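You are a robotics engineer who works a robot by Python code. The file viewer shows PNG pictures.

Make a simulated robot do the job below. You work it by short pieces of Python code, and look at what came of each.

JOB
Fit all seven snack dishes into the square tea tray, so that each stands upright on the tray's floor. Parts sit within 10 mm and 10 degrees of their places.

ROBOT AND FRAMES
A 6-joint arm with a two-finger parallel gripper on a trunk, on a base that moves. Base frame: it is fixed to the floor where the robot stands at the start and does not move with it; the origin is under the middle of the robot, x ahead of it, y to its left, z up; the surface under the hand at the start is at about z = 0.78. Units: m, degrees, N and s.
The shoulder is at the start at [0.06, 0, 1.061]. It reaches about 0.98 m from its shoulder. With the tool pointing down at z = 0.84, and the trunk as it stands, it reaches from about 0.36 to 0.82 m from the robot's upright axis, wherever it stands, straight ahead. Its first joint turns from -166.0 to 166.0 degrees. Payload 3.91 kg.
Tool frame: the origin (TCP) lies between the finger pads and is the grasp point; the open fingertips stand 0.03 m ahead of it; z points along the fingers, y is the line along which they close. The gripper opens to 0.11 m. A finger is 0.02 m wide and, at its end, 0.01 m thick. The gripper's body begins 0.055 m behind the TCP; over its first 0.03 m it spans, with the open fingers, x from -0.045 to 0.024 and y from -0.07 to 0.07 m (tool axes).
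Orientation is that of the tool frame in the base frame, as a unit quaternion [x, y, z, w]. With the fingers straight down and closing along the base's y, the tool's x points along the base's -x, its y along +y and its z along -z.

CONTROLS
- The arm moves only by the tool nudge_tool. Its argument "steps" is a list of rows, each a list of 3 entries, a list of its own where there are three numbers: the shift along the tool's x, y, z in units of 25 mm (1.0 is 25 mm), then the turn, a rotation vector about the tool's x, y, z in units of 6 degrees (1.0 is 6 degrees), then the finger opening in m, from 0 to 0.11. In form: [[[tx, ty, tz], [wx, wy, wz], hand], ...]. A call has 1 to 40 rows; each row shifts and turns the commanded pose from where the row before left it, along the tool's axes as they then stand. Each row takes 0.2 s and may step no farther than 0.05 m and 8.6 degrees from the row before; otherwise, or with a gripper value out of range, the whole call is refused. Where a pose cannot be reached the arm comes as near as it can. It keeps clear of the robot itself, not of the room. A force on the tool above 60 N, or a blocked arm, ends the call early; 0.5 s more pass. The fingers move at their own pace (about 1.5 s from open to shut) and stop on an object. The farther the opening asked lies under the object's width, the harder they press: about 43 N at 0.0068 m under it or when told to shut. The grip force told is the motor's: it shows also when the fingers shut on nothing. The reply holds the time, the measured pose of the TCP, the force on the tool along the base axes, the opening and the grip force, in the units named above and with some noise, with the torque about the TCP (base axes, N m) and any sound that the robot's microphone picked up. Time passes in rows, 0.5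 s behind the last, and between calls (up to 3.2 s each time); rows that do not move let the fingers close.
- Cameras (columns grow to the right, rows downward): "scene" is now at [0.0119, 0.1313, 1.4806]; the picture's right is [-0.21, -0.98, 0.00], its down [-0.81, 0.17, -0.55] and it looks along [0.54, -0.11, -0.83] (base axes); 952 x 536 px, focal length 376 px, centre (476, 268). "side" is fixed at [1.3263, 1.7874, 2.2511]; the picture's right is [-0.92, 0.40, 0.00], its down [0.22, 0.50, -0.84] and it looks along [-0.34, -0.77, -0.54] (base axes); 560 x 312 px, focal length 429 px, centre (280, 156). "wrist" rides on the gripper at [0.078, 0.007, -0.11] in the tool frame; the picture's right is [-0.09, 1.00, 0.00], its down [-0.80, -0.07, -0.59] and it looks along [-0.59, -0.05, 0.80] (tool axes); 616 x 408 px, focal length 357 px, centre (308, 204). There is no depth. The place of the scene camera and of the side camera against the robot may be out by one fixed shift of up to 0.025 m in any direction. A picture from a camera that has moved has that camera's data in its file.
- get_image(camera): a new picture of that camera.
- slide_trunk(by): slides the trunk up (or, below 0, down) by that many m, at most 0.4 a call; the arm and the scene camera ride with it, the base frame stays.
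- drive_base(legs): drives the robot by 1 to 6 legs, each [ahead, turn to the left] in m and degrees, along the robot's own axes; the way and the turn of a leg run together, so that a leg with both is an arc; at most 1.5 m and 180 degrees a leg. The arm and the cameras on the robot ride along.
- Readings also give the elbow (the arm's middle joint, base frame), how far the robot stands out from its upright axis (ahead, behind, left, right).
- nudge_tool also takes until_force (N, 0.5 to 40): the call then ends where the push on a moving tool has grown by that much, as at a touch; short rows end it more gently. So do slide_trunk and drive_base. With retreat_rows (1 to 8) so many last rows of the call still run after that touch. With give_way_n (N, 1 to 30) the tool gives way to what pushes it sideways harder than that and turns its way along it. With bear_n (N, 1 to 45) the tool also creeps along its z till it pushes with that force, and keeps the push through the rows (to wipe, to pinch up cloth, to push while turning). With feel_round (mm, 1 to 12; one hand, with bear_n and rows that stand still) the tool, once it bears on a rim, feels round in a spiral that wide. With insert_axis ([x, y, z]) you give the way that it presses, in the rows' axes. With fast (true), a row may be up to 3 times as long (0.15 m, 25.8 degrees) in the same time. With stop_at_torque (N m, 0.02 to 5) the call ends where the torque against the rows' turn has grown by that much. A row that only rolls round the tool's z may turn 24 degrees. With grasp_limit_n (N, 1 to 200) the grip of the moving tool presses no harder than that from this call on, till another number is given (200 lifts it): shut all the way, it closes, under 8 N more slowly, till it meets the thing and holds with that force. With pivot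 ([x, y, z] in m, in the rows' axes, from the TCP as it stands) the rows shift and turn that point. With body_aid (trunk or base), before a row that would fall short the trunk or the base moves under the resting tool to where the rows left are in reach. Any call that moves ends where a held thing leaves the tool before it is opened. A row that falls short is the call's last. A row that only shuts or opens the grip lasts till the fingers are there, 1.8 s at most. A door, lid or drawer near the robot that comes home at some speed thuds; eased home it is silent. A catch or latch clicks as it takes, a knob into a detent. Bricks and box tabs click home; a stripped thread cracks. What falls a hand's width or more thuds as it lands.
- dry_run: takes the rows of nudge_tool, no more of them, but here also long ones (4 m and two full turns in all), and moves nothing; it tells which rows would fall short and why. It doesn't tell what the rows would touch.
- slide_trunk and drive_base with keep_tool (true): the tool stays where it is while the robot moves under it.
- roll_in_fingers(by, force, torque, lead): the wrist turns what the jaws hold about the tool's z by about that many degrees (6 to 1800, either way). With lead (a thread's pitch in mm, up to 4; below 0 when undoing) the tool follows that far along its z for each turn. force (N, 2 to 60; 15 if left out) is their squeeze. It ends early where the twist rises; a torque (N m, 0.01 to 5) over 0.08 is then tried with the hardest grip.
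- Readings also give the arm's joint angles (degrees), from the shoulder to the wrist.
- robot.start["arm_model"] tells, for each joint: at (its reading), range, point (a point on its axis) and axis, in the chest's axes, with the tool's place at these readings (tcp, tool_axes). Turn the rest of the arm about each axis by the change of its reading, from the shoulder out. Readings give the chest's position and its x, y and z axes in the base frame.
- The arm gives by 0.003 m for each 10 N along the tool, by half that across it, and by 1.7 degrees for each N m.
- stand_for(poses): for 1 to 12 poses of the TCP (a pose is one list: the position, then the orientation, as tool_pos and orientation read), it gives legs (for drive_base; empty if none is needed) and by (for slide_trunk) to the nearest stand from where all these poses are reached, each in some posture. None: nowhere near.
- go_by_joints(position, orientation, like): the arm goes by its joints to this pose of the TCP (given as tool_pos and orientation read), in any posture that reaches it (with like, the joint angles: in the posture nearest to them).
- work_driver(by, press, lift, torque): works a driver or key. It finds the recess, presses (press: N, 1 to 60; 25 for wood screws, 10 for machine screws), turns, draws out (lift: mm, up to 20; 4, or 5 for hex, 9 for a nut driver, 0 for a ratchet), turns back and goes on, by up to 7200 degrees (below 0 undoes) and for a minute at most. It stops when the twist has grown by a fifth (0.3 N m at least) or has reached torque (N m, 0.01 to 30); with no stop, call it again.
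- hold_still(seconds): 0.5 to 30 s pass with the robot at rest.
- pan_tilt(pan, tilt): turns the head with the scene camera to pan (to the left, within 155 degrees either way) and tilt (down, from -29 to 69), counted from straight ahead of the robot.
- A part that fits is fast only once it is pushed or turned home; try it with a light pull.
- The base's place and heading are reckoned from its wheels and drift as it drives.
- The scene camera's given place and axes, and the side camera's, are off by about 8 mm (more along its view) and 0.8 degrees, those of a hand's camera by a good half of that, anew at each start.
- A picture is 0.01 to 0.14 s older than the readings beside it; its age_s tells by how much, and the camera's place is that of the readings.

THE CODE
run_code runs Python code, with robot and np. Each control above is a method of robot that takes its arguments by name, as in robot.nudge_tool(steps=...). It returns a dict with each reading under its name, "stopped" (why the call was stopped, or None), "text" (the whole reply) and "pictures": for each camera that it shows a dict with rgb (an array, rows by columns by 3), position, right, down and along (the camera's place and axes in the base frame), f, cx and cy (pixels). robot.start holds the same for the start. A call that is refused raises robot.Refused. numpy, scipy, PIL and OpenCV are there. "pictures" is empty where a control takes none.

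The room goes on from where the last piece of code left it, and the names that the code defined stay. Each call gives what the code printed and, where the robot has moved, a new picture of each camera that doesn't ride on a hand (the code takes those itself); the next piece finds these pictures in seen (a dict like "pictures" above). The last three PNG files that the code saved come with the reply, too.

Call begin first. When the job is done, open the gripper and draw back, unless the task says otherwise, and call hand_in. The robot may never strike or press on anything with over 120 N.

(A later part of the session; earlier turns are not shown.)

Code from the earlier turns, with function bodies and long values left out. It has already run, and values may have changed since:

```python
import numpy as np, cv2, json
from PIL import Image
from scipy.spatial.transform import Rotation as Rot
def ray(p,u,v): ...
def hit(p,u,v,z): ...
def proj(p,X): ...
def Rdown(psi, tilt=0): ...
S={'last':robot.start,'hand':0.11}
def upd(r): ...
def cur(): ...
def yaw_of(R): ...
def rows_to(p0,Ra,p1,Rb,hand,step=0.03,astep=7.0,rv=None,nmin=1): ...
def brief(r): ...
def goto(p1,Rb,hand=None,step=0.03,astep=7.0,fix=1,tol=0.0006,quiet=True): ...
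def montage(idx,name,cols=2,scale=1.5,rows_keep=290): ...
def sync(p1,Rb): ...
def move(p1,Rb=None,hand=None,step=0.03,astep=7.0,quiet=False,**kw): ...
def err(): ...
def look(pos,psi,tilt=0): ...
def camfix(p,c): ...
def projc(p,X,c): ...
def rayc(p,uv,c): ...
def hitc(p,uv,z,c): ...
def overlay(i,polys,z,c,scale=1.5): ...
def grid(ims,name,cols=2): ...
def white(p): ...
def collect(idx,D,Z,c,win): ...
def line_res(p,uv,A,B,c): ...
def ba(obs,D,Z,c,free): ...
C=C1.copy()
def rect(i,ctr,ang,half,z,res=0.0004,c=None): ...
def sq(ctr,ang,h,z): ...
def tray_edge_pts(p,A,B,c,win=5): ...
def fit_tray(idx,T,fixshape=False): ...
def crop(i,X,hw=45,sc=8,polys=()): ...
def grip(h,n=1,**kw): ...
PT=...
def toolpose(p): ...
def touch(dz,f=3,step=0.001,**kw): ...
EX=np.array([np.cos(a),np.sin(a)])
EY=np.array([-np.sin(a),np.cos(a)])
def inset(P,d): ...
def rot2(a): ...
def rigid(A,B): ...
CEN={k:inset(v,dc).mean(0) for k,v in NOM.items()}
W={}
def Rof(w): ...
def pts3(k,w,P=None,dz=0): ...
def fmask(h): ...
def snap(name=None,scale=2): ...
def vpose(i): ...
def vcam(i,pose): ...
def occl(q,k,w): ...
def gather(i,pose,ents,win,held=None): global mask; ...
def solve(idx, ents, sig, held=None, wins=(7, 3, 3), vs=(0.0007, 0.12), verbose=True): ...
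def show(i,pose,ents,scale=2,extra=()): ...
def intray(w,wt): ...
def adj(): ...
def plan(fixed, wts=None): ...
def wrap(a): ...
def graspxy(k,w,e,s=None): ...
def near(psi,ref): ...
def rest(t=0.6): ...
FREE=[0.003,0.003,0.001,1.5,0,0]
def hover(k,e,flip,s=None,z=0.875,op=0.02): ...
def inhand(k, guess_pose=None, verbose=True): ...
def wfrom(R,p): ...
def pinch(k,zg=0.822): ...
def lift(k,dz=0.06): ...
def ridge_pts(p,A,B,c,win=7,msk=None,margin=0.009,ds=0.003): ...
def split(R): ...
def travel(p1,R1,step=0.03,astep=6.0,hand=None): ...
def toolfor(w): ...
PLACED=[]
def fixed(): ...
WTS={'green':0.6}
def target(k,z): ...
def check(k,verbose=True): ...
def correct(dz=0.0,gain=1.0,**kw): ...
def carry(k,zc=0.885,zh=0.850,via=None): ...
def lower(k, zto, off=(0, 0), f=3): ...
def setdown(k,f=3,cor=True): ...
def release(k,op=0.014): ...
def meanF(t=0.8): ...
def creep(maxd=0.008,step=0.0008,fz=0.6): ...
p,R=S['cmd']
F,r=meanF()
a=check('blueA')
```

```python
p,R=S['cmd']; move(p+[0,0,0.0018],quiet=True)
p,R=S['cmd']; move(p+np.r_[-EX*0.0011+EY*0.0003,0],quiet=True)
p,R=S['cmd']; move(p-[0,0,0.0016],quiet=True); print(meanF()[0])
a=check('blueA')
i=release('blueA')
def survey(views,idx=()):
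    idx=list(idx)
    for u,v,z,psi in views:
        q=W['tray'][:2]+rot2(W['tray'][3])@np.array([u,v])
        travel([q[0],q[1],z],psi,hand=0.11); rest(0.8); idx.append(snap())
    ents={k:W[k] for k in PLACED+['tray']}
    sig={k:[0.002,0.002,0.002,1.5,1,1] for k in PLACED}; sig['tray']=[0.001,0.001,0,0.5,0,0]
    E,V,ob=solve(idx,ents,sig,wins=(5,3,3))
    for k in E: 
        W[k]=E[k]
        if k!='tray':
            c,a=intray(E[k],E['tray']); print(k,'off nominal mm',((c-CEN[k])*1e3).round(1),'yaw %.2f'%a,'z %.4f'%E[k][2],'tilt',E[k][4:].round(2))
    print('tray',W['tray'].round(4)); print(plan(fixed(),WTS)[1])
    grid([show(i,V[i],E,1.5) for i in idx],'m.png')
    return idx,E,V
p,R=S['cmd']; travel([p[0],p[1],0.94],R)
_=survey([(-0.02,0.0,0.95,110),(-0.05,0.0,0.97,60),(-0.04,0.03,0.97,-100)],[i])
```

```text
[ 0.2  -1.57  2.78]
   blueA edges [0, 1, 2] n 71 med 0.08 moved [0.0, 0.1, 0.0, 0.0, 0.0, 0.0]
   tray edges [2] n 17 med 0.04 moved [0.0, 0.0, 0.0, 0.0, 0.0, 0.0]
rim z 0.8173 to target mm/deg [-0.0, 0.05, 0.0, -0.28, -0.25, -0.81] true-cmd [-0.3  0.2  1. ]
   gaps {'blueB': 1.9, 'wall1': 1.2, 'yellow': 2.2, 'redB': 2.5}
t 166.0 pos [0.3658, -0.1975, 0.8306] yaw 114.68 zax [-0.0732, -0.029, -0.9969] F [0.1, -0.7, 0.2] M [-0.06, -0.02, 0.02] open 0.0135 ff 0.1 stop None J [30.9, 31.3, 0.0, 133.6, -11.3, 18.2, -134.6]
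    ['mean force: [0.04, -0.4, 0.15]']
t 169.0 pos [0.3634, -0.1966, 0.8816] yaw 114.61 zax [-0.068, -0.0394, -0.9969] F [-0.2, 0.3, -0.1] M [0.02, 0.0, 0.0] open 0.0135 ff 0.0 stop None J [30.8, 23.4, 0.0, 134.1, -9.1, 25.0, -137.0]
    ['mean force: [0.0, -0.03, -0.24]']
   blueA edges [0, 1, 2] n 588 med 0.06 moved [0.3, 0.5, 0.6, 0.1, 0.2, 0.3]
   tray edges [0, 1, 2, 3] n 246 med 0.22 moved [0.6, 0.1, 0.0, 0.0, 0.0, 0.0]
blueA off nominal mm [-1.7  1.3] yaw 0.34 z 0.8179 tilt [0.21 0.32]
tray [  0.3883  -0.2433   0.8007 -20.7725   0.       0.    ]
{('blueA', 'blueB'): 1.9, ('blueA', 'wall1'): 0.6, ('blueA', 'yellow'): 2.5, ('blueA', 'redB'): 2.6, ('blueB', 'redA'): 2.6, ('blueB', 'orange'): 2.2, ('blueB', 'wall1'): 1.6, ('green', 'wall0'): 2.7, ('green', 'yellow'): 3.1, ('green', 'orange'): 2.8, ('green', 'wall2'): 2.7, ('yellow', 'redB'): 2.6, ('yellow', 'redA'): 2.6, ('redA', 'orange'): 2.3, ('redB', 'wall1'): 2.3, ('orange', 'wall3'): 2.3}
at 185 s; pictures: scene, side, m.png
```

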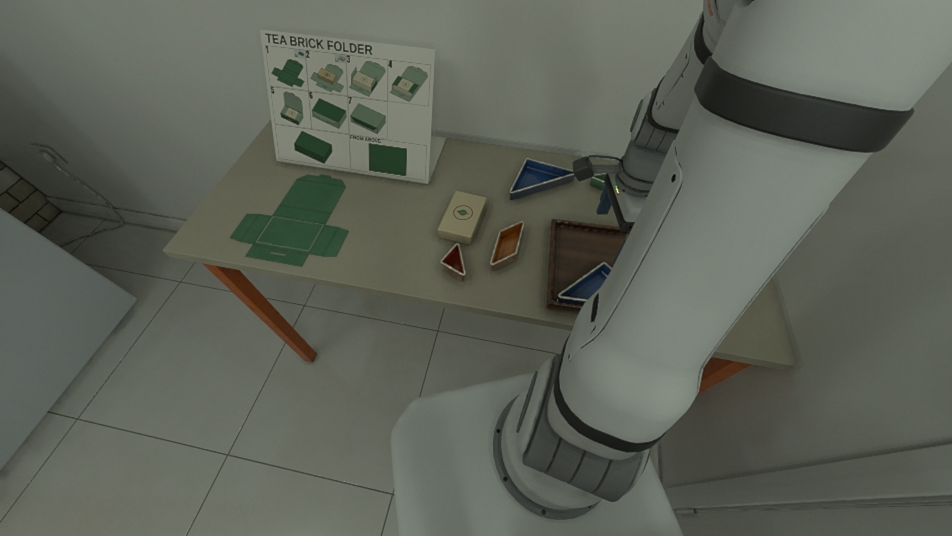

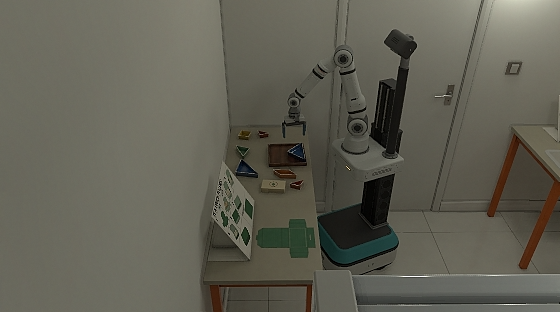

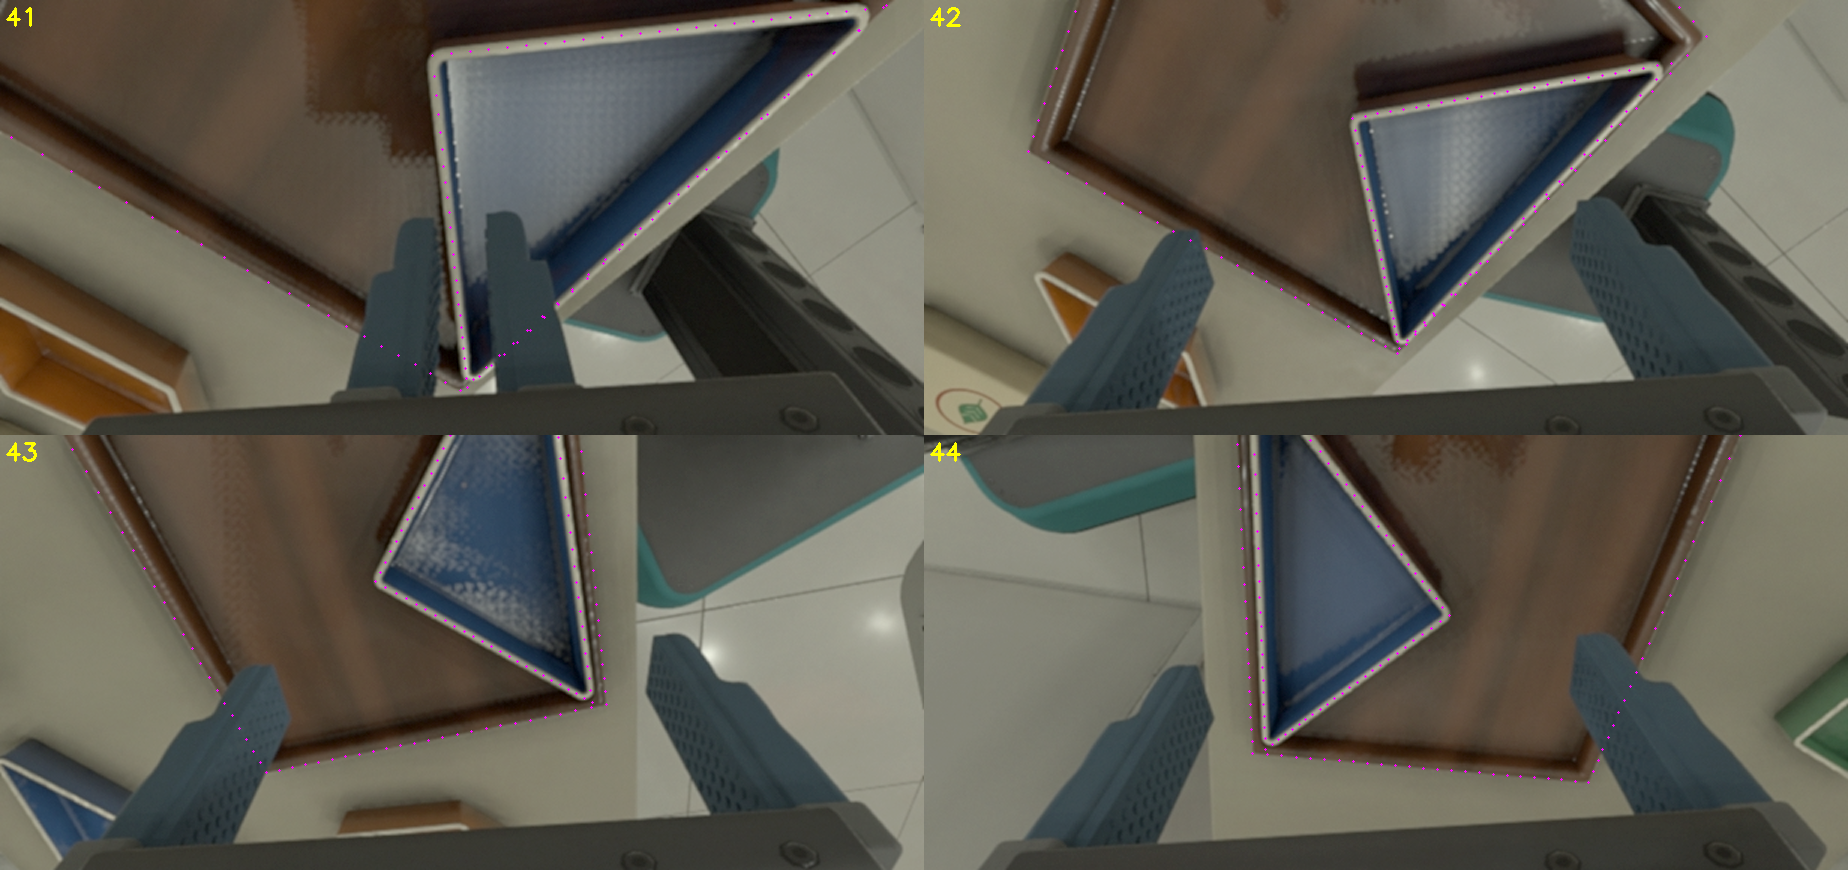

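```python
ZT=0.8175; HI=0.106
def grasp_pose(k,e,flip,s=None,lean=4.0,up=0.015):
    g,psi=graspxy(k,W[k],e,s); a=np.radians(psi); outw=np.array([np.sin(a),-np.cos(a)])
    return g+outw*up*np.tan(np.radians(lean)), Rdown(wrap(psi+180*flip))*Rot.from_euler('x',lean if flip else -lean,degrees=True)
def hover(k,e,flip,s=None,z=0.875,op=0.02,lean=4.0,up=0.015):
    g,R=grasp_pose(k,e,flip,s,lean,up)
    travel([g[0],g[1],0.93],R,hand=op)
    sync([g[0],g[1],0.905],R)
    move([g[0],g[1],z],quiet=True); rest(); i=snap()
    E,V,ob=solve([i],{k:W[k]},{k:FREE},vs=(1e-5,0.05)); W[k]=E[k]
    g2,R2=grasp_pose(k,e,flip,s,lean,up)
    dd=V[i][0]-S['cmd'][0]; g2=g2-dd[:2]; W[k][:3]-=dd
    print('grasp',g2.round(4),round(yaw_of(R2),1),'shift',((g2-g)*1e3).round(1),'rim z %.4f'%W[k][2],'J',S['last']['joint angles'])
    Image.fromarray(show(i,V[i],{k:np.r_[W[k][:3]+dd,W[k][3:]]})).save('a.png'); S['g']=(g2,R2)
def pinch(k,zg=0.823):
    g,R=S['g']
    move([g[0],g[1],0.846],R,step=0.015,quiet=True)
    r=touch(0.846-zg,f=4,step=0.003)
    if r['stopped']: raise RuntimeError('touched')
    r=grip(0.0); r=rest(0.8); brief(r)
    p,R=S['cmd']; S['held']=(R.inv()*Rof(W[k]),R.inv().apply(W[k][:3]-p)); S['zg']=zg
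    i,v,E=inhand(k); S['held0']=S['held']
    return show(i,v,E)
hover('blueB',0,1)
```

```text
blueB edges [0, 1, 2] n 130 med 0.05 moved [0.5, 0.5, 0.1, -0.2, 0.0, 0.0]
grasp [ 0.7056 -0.15  ] -34.5 shift [0.9 0.9] rim z 0.8086 J [12.2, 53.8, 0.0, 72.4, -4.3, 55.2, 24.7]
at 191 s; pictures: scene, side, a.png
```

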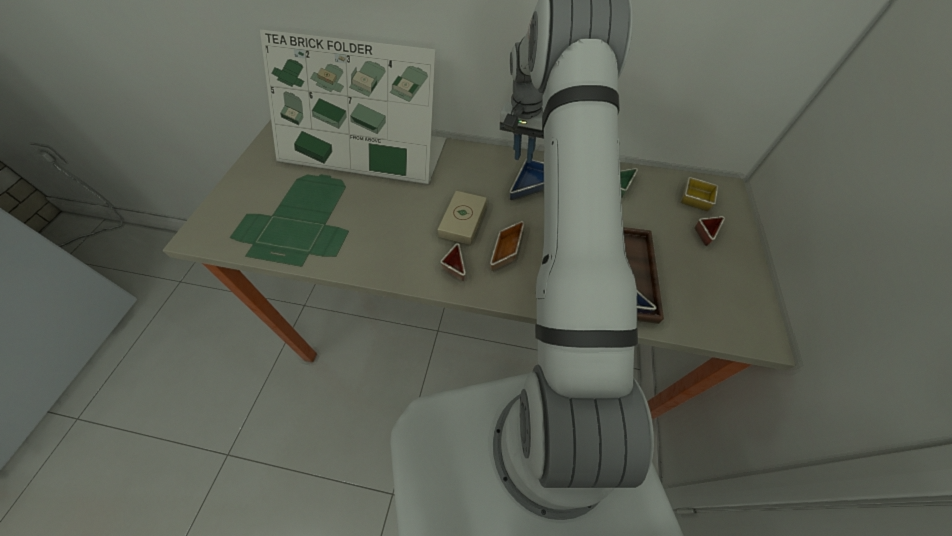

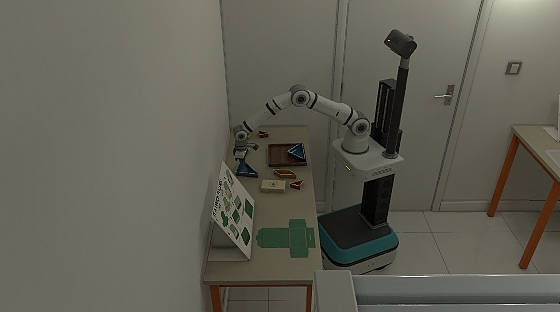

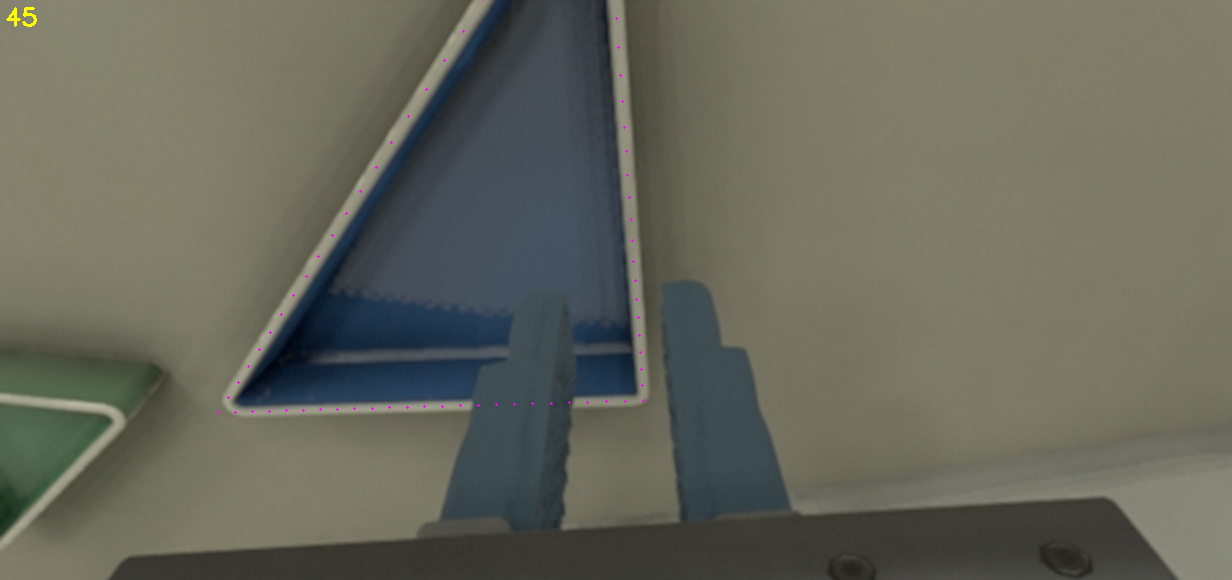

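```python
a=pinch('blueB'); b=lift('blueB',0.025); grid([a,b],'a.png',1)
```

```text
t 194.4 pos [0.7059, -0.1491, 0.8235] yaw -34.43 zax [-0.0342, -0.0563, -0.9978] F [-0.1, -0.4, 0.0] M [0.02, 0.01, -0.04] open 0.0201 ff 0.1 stop None J [12.0, 58.5, 0.0, 71.8, -4.5, 51.1, 25.2]
    ["joints allow a turn about the tool's z of: [140.0, -190.0]"]
t 195.9 pos [0.706, -0.1491, 0.8233] yaw -34.43 zax [-0.0342, -0.0563, -0.9978] F [-0.1, 0.3, -0.3] M [0.04, 0.02, -0.01] open 0.0033 ff 43.2 stop None J [12.0, 58.6, 0.0, 71.7, -4.6, 51.1, 25.4]
    ['mean force: [-0.13, -0.39, 0.26]']
   blueB edges [0, 1] n 78 med 0.04 moved [-0.2, 0.8, -0.0, -0.2, -0.8, 0.6]
held tilt [-0.8   0.45] centre in tool [  0.7 -45.2  17.6]
t 198.9 pos [0.7056, -0.15, 0.8464] yaw -34.34 zax [-0.0436, -0.0597, -0.9973] F [0.1, 0.2, -1.3] M [0.06, -0.01, -0.02] open 0.0033 ff 43.2 stop None J [11.9, 56.5, 0.0, 71.7, -4.6, 53.6, 25.2]
    ['mean force: [0.23, -0.02, -2.01]']
   blueB edges [0, 1] n 78 med 0.06 moved [0.1, -0.4, 0.0, 0.0, 0.4, -0.3]
held tilt [-0.51  0.51] centre in tool [  0.3 -45.5  17.6]
at 199 s; pictures: scene, side, a.png
```

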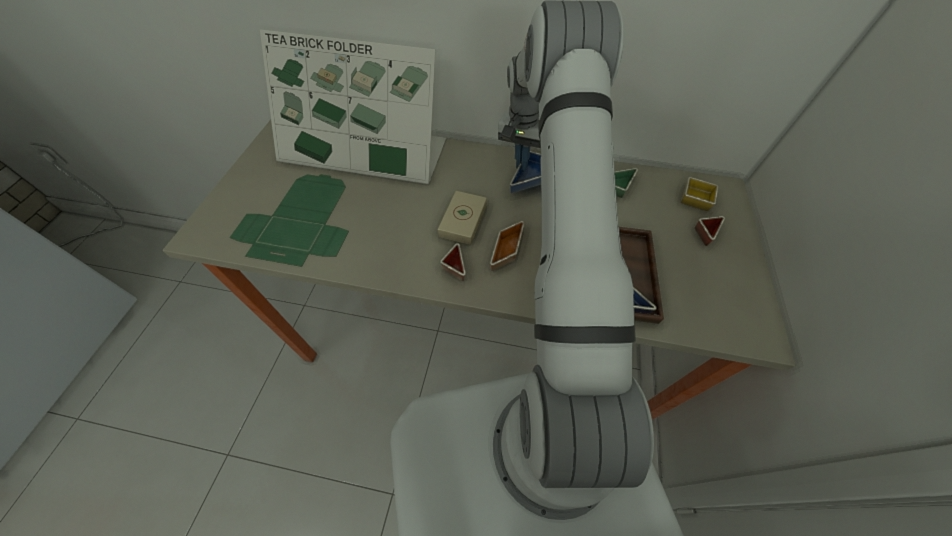

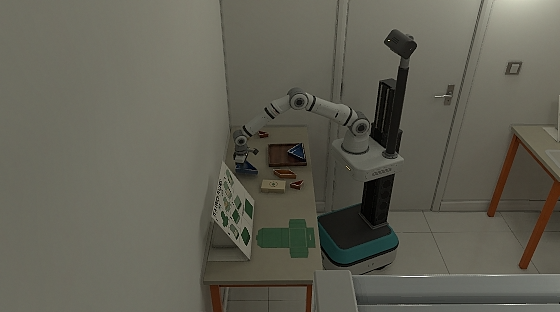

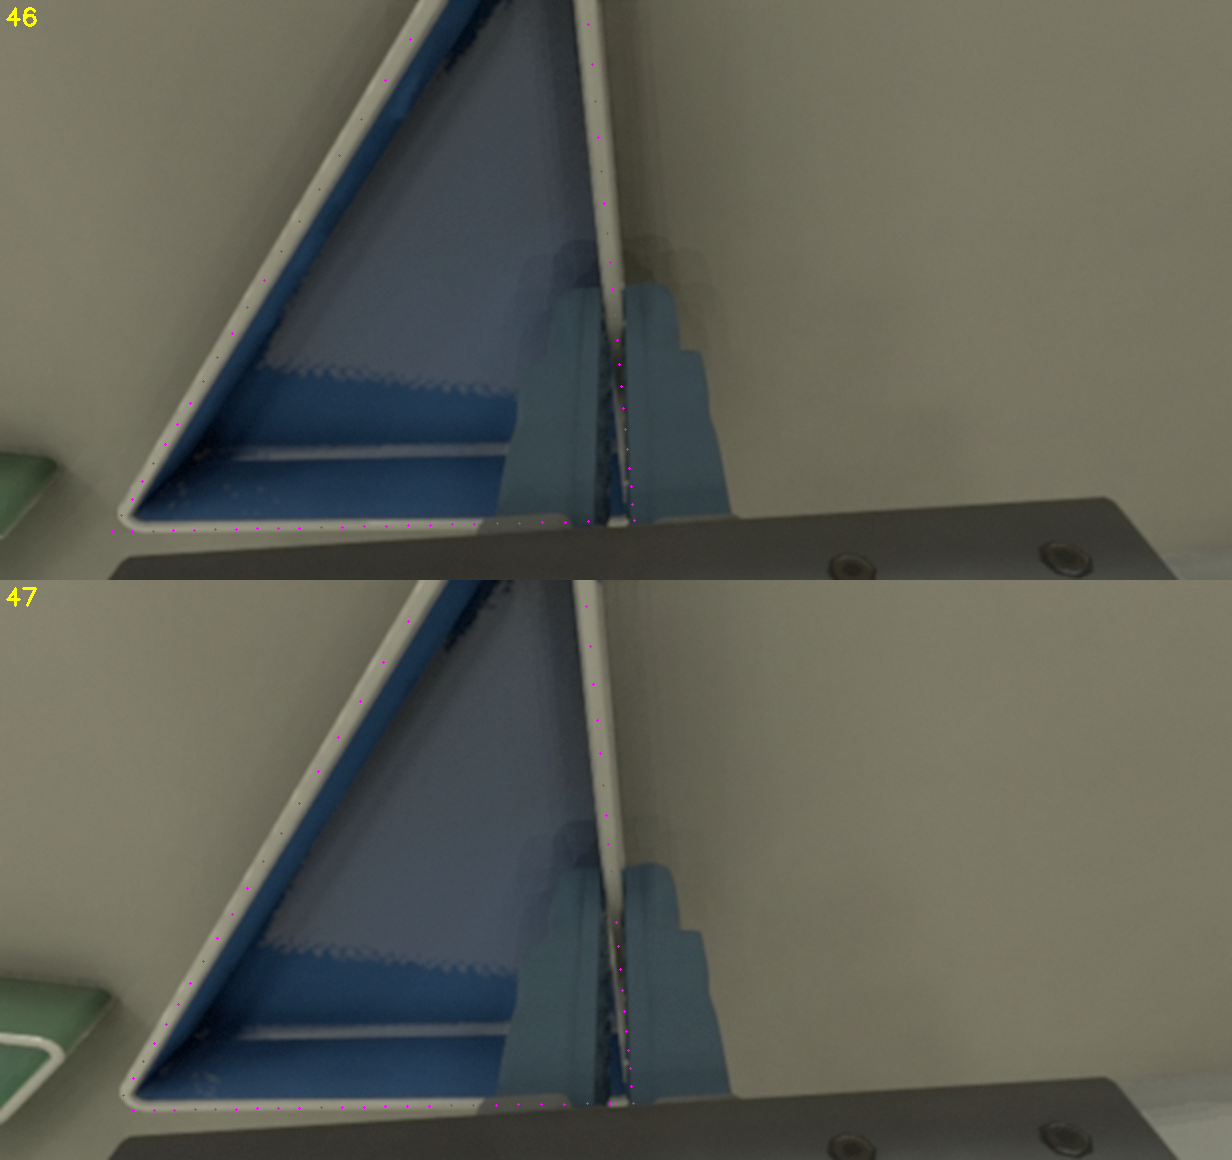

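```python
def inhand(k,verbose=True,ts=0.15):
    i=snap(); tp,R=vpose(i)
    Rh,ph=S['held']; w=wfrom(R*Rh,tp+R.apply(ph))
    E,V,ob=solve([i],{k:w},{k:[0.002,0.002,0.002,1.5,ts,ts]},held=k,wins=(9,5,3),vs=(1e-6,1e-4),verbose=verbose)
    w=E[k]; S['held']=(R.inv()*Rof(w),R.inv().apply(w[:3]-tp))
    if verbose: print('held tilt',w[4:].round(2),'centre in tool',(S['held'][1]*1e3).round(1))
    return i,V[i],E
def check(k,verbose=True,ts=0.0):
    i=snap(); tp,R=vpose(i); Rh,ph=S['held']; w=wfrom(R*Rh,tp+R.apply(ph))
    ents={k:w,'tray':W['tray'],**{j:W[j] for j in PLACED}}
    E,V,ob=solve([i],ents,{k:[0.002,0.002,0.001,1.0,ts,ts]},held=k,wins=(5,3,3),vs=(0.0008,0.15),verbose=verbose)
    w=E[k]; tp,R=V[i]; S['held']=(R.inv()*Rof(w),R.inv().apply(w[:3]-tp))
    t=target(k,w[2]); d=t-w; d[3]=wrap(d[3]); d[4:]=0
    S['d']=d; S['w']=w
    G=plan({**fixed(),k:intray(w,W['tray'])},WTS)[1]
    print('rim z %.4f'%w[2],'to target mm/deg',(d*[1e3,1e3,1e3,1,1,1])[[0,1,3]].round(2).tolist(),'tilt',w[4:].round(2),'true-cmd',((tp-S['cmd'][0])*1e3).round(1))
    print('   gaps',{a if a!=k else b:v for (a,b),v in G.items() if k in(a,b)})
    return show(i,V[i],E)
p,R=S['cmd']; w=wfrom(R*S['held'][0],p+R.apply(S['held'][1])); w[4:]=0; S['held']=(R.inv()*Rof(w),S['held'][1])
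_=inhand('blueB')
a=carry('blueB',zc=0.89,zh=0.855,via=(0.58,-0.19,-70)); grid([a],'a.png',1)
```

```text
blueB edges [0, 1] n 79 med 0.07 moved [-0.0, 0.1, 0.0, -0.0, 0.0, -0.0]
held tilt [-0.04  0.22] centre in tool [  0.4 -45.5  17.6]
t 209.6 pos [0.4318, -0.22, 0.8683] yaw -155.63 zax [-0.028, 0.0635, -0.9976] F [-0.2, -0.4, -1.5] M [-0.1, -0.03, 0.02] open 0.0033 ff 42.4 stop None J [31.8, 31.1, 0.0, 121.3, 4.5, 30.9, 119.9]
    ['mean force: [0.28, -0.09, -1.92]']
([0.6, 0.1, -1.1], [-0.0, -0.04, -0.09])
   blueB edges [0, 1] n 65 med 0.15 moved [0.9, 0.1, 0.0, 0.3, 0.0, 0.0]
   tray edges [0, 1] n 12 med 0.56 moved [0.0, 0.0, 0.0, 0.0, 0.0, 0.0]
rim z 0.8544 to target mm/deg [-0.83, 0.59, -0.22] tilt [ 0.02 -0.02] true-cmd [ 0.2 -0.6 -0.9]
   gaps {'blueA': 2.8, 'redA': 2.6, 'orange': 2.2, 'wall1': 1.7}
at 210 s; pictures: scene, side, a.png
```

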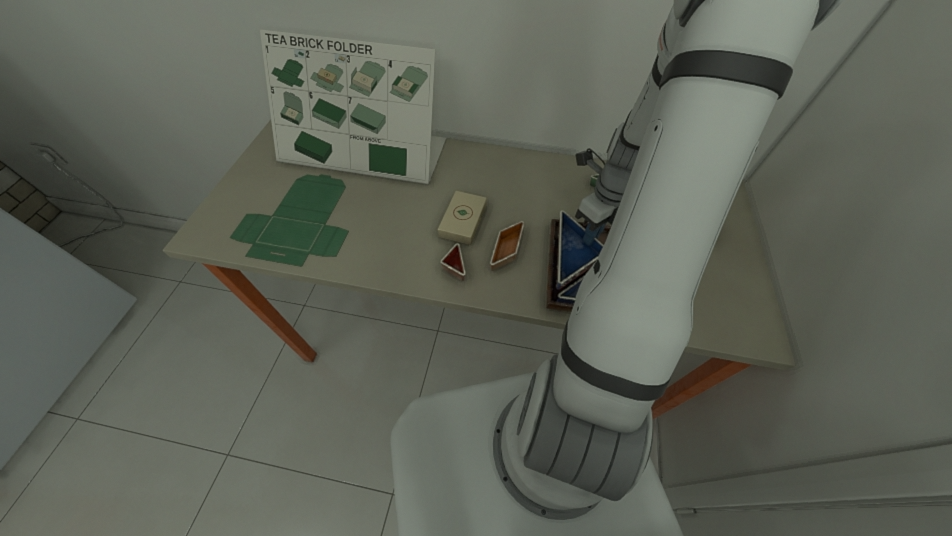

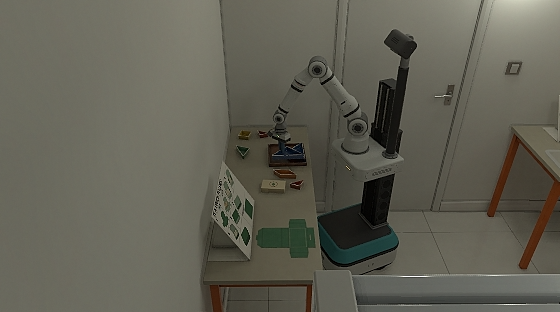

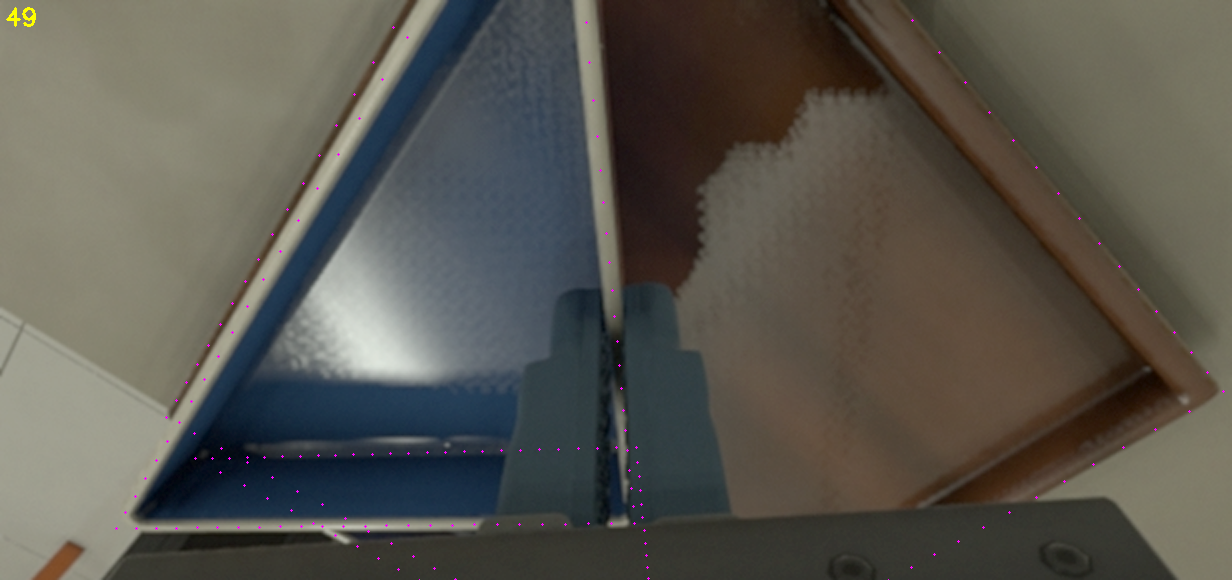

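```python
def fmask(h):
    m=np.ones((408,616),np.uint8)
    cv2.fillPoly(m,[np.array([(0,408),(0,280),(616,243),(616,408)])],0)
    for sg in(-1,1):
        for (z0,z1,t,w) in((0.0,0.032,0.0112,0.0108),(-0.06,0.007,0.016,0.0115),(-0.06,-0.03,0.019,0.012)):
            X=np.array([[x,sg*(h/2+y),z] for x in(-w,w) for y in(0,t) for z in(z0,z1)])
            cv2.fillConvexPoly(m,cv2.convexHull(projc(PT,X,C).round().astype(np.int32)),0)
    return m
a=check('blueB')
b=lower('blueB',0.823,off=(2.5,-1.0)); grid([a,b],'a.png',1)
```

```text
blueB edges [0, 1, 2] n 91 med 0.16 moved [0.5, 0.2, -0.4, 0.0, 0.0, 0.0]
   tray edges [0, 1] n 15 med 0.54 moved [0.0, 0.0, 0.0, 0.0, 0.0, 0.0]
rim z 0.8544 to target mm/deg [-1.02, 0.54, -0.21] tilt [-0.03 -0.  ] true-cmd [ 0.4 -0.6 -0.8]
   gaps {'blueA': 3.0, 'redA': 2.6, 'orange': 2.2, 'wall1': 1.6}
t 213.9 pos [0.4338, -0.2224, 0.8384] yaw -155.63 zax [-0.028, 0.0635, -0.9976] F [0.3, -0.3, -2.1] M [-0.08, -0.03, -0.01] open 0.0033 ff 43.5 stop None J [31.8, 35.3, 0.0, 121.1, 5.1, 27.0, 119.2]
    ["joints allow a turn about the tool's z of: [50.0, -290.0]"]
mean ['mean force: [0.48, -0.11, -1.7]'] [-0.08, -0.05, 0.02]
   blueB edges [0, 1, 2] n 104 med 0.17 moved [0.4, -0.1, 0.3, -0.0, 0.0, 0.0]
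   tray edges [1, 2] n 37 med 0.02 moved [0.0, 0.0, 0.0, 0.0, 0.0, 0.0]
rim z 0.8238 to target mm/deg [-1.7, 1.6, -0.03] tilt [-0.03 -0.03] true-cmd [ 0.2 -0.3 -0.4]
   gaps {'blueA': 3.0, 'redA': 2.5, 'orange': 1.7, 'wall1': 2.7}
at 215 s; pictures: scene, side, a.png
```

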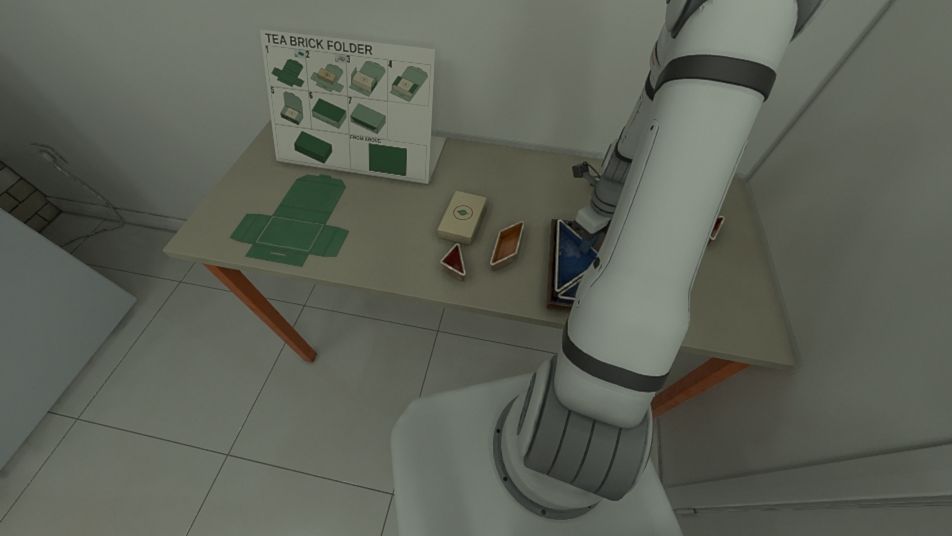

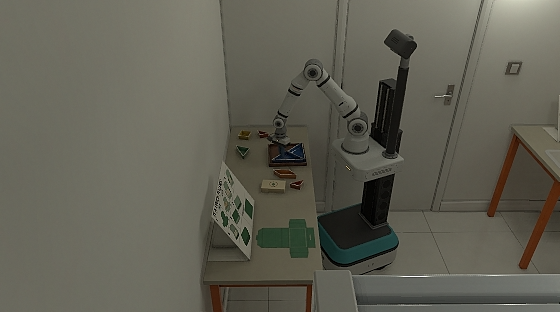

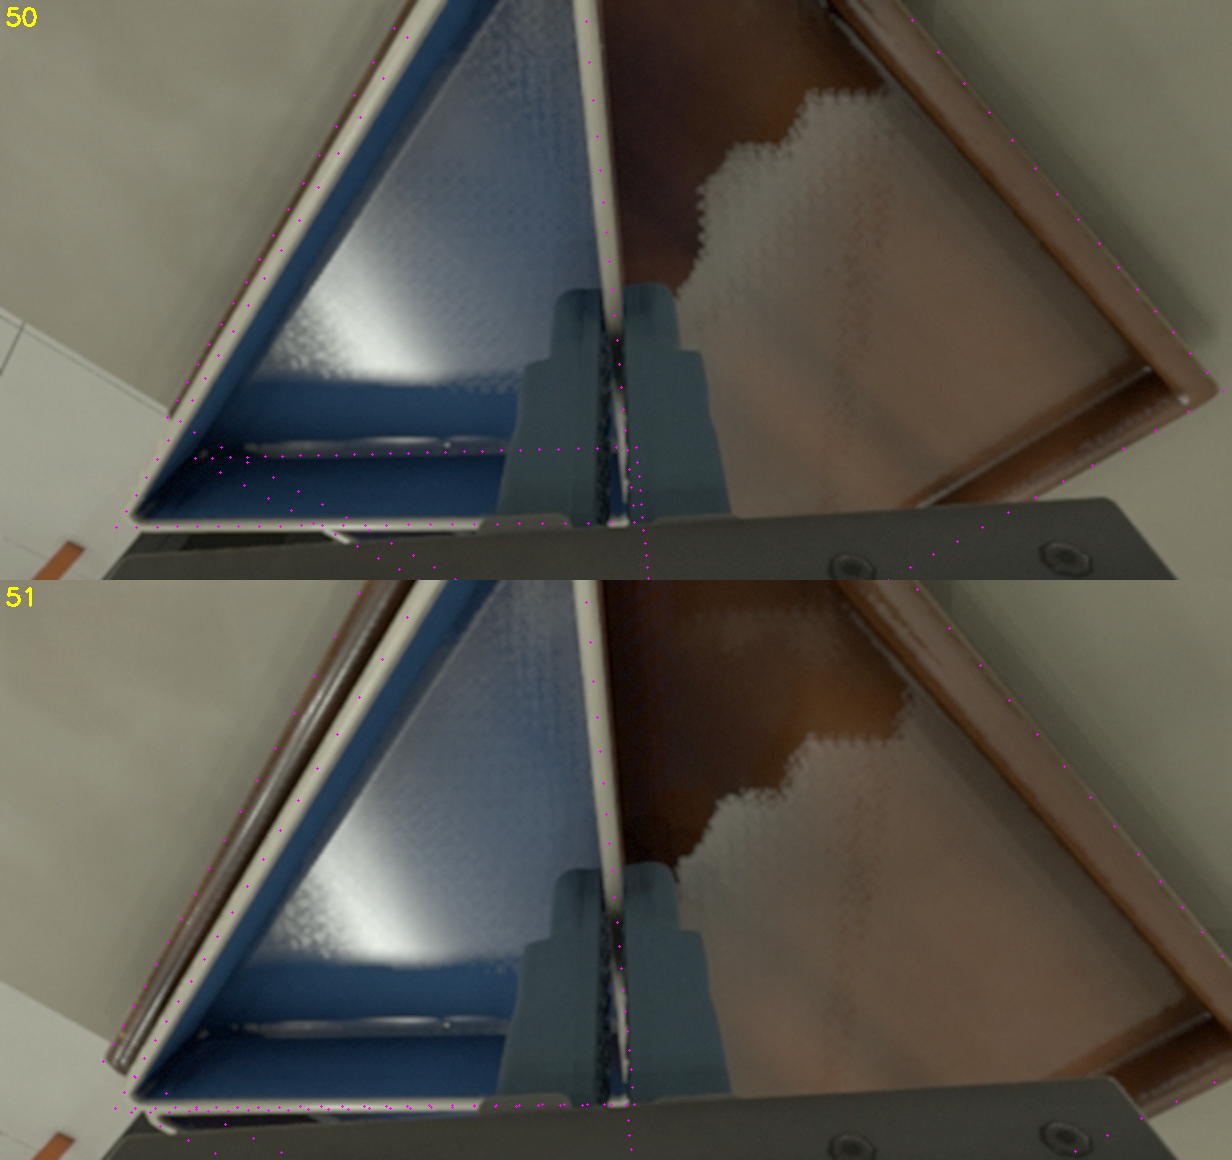

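```python
def setdown(k,f=2.5,cor=True,fz=0.5):
    if cor: correct()
    F,r=meanF(); print('before',F,r['moment'])
    r=touch(S['w'][2]-0.812,f=f,step=0.001); F,r=meanF(); print('after touch',F,r['moment'])
    if F[2]<fz: creep(0.003,step=0.0006,fz=fz)
    return check(k)
a=setdown('blueB'); grid([a],'a.png',1)
```

```text
before [-0.29  0.09 -1.62] [-0.11, -0.04, 0.0]
t 217.8 pos [0.4305, -0.221, 0.8328] yaw -155.63 zax [-0.0284, 0.0654, -0.9975] F [0.0, -0.3, -2.3] M [-0.08, -0.03, -0.01] open 0.0033 ff 42.9 stop stopped in row 7: the force on the tool changed by as much as was asked; the commanded pose now lies on the row's line, as far along as the tool got J [31.8, 35.8, 0.0, 121.3, 5.3, 26.3, 119.1]
    ["joints allow a turn about the tool's z of: [50.0, -290.0]", "stopped in row 7: the force on the tool changed by as much as was asked; the commanded pose now lies on the row's line, as far along as the tool got"]
after touch [-0.21 -0.15 -1.88] [-0.11, -0.02, -0.02]
  cmd z 0.8322 read 0.8316 F [-0.24  0.22  0.39] M [-0.03, 0.08, -0.01]
  cmd z 0.8316 read 0.8316 F [0.14 0.47 0.56] M [-0.08, 0.04, -0.06]
   blueB edges [0, 1, 2] n 106 med 0.14 moved [0.4, 0.3, -0.1, -0.0, 0.0, 0.0]
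   tray edges [1, 2] n 39 med 0.16 moved [0.0, 0.0, 0.0, 0.0, 0.0, 0.0]
rim z 0.8174 to target mm/deg [-0.35, -0.49, -0.02] tilt [-0.08  0.14] true-cmd [ 0.5  0.2 -0.1]
   gaps {'blueA': 2.6, 'redA': 2.8, 'orange': 2.6, 'wall1': 1.2}
at 221 s; pictures: scene, side, a.png
```

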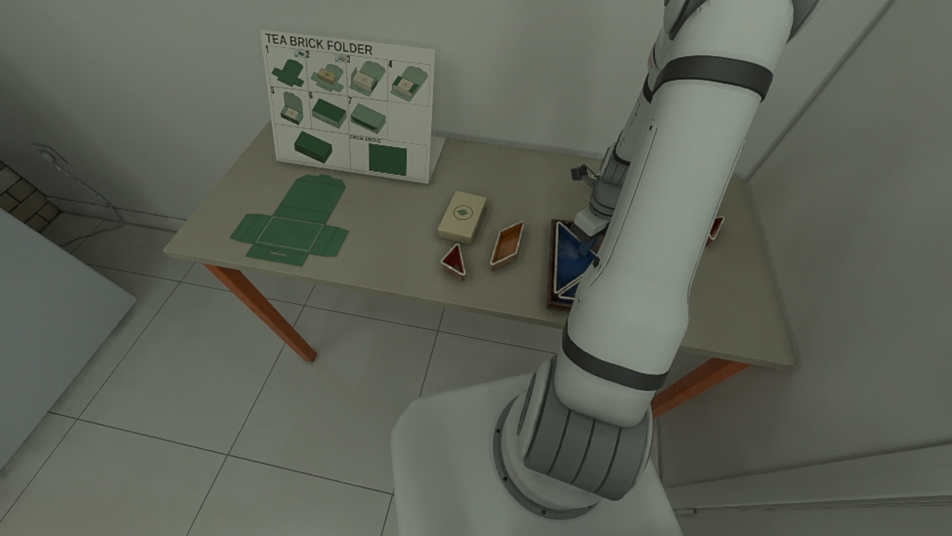

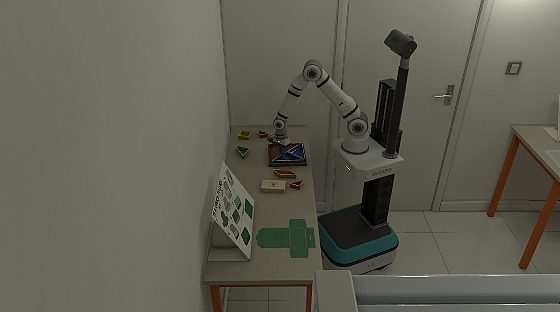

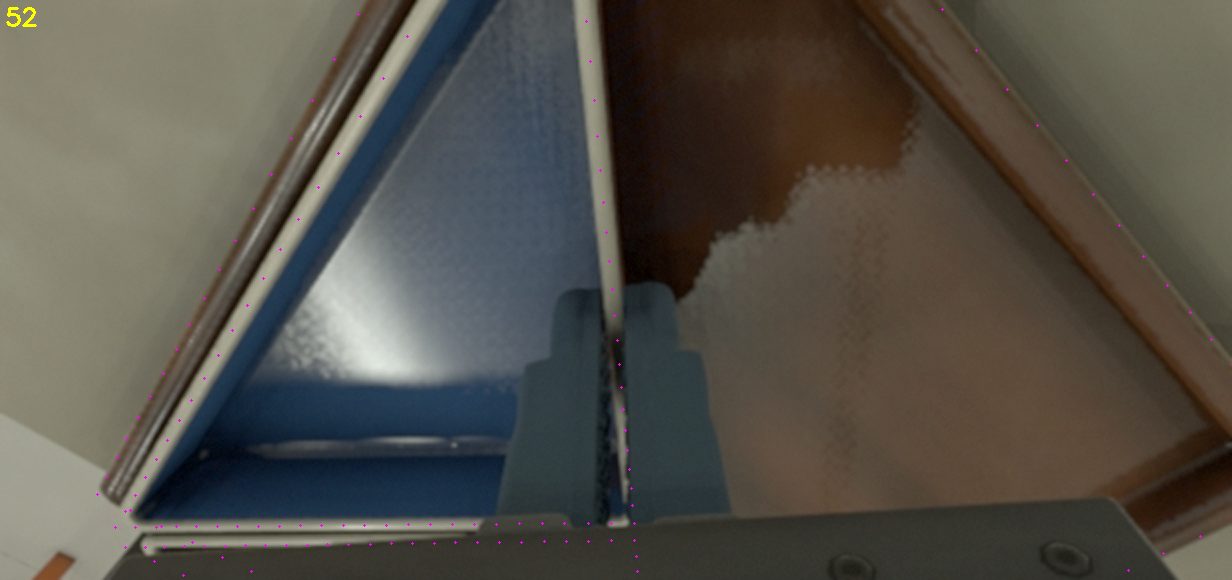

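```python
i=release('blueB')
p,R=S['cmd']; travel([p[0],p[1],0.94],R)
_=survey([(0.0,0.04,0.96,-150),(0.0,0.04,0.98,-80),(-0.03,0.02,0.98,-20)],[i])
```

```text
t 222.1 pos [0.4311, -0.2197, 0.8307] yaw -155.62 zax [-0.0319, 0.0626, -0.9975] F [0.0, 0.4, 0.2] M [0.0, 0.04, 0.07] open 0.0137 ff 0.1 stop None J [31.7, 36.0, 0.0, 121.4, 5.0, 26.2, 119.4]
    ['mean force: [0.0, -0.19, -0.08]']
t 225.2 pos [0.4313, -0.2203, 0.8815] yaw -155.62 zax [-0.0319, 0.0626, -0.9975] F [0.2, 0.0, 0.3] M [-0.01, 0.02, -0.01] open 0.0137 ff 0.1 stop None J [31.8, 29.6, 0.0, 121.3, 4.1, 32.6, 120.4]
    ['mean force: [-0.25, -0.07, -0.19]']
   blueA edges [0, 1, 2] n 435 med 0.05 moved [-0.1, 0.1, 0.1, -0.1, -0.1, -0.3]
   blueB edges [0, 1, 2] n 505 med 0.06 moved [-1.1, -0.0, 0.8, -0.1, 0.2, -0.0]
   tray edges [0, 1, 2] n 233 med 0.21 moved [-0.1, -0.2, 0.0, -0.1, 0.0, 0.0]
blueA off nominal mm [-1.9  1.4] yaw 0.42 z 0.8180 tilt [0.15 0.05]
blueB off nominal mm [-1.9  2. ] yaw 0.12 z 0.8181 tilt [ 0.17 -0.02]
tray [  0.3882  -0.2435   0.8007 -20.918    0.       0.    ]
{('blueA', 'blueB'): 1.7, ('blueA', 'wall1'): 0.8, ('blueA', 'yellow'): 2.6, ('blueA', 'redB'): 2.9, ('blueB', 'redA'): 2.9, ('blueB', 'orange'): 2.9, ('blueB', 'wall1'): 1.2, ('green', 'wall0'): 3.1, ('green', 'yellow'): 3.2, ('green', 'orange'): 3.5, ('green', 'wall2'): 3.1, ('yellow', 'redB'): 2.9, ('yellow', 'redA'): 2.9, ('redA', 'orange'): 2.6, ('redB', 'wall1'): 2.6, ('orange', 'wall3'): 2.6}
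at 237 s; pictures: scene, side, m.png
```

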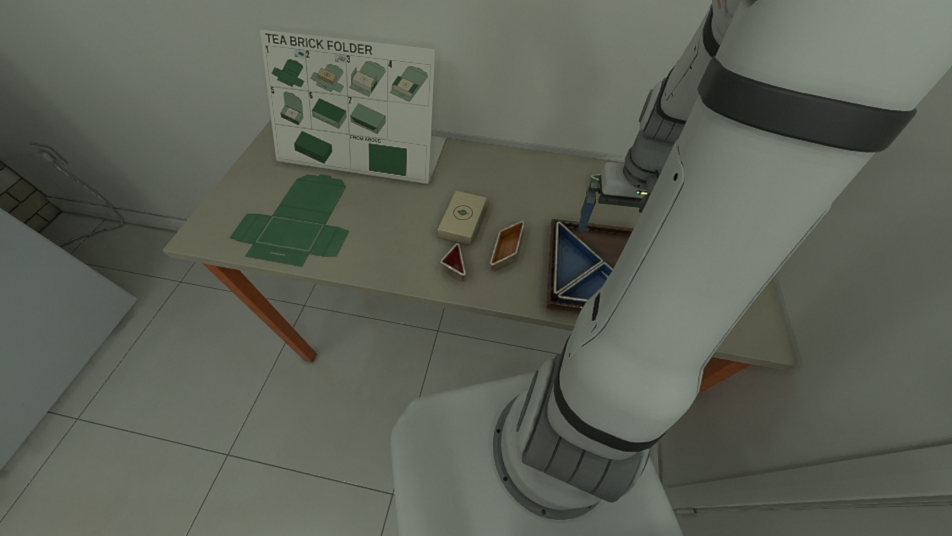

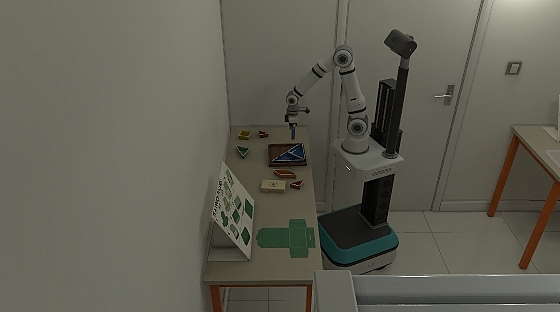

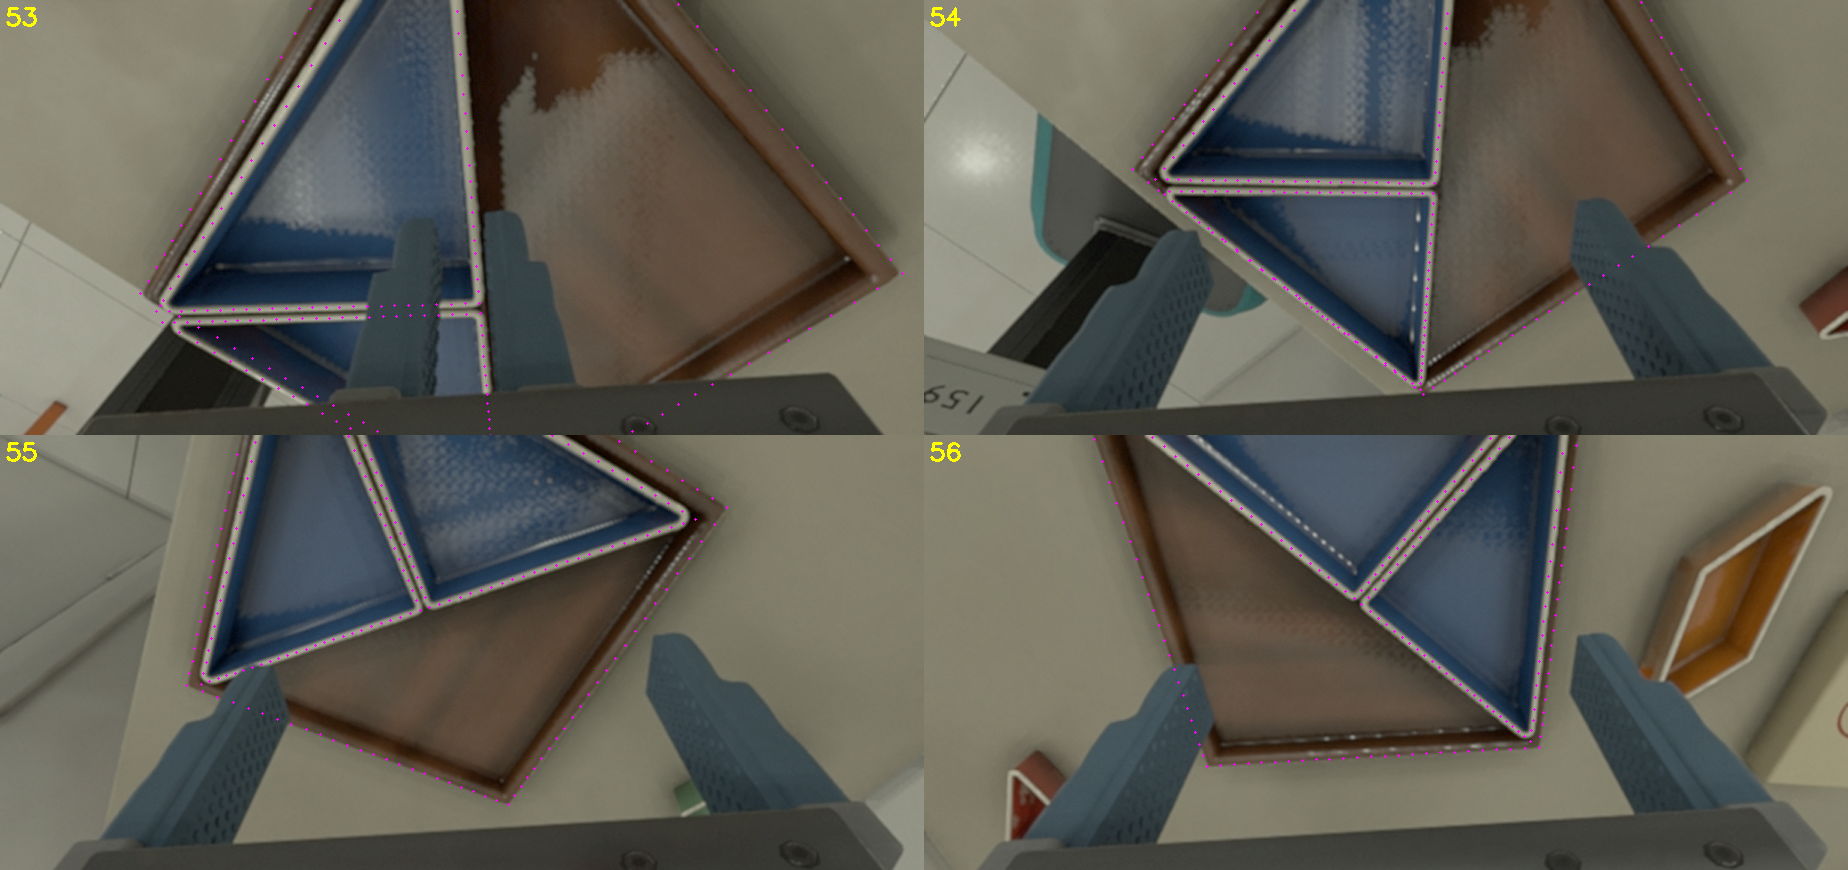

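```python
hover('orange',1,0,s=0.036)
```

```text
orange edges [0, 1, 2, 3] n 73 med 0.08 moved [0.6, 0.8, 0.5, -0.0, 0.0, 0.0]
grasp [ 0.485  -0.0839] -27.0 shift [1.5 0.5] rim z 0.8089 J [13.2, 29.0, 0.0, 124.5, 9.3, 25.7, 5.5]
at 242 s; pictures: scene, side, a.png
```

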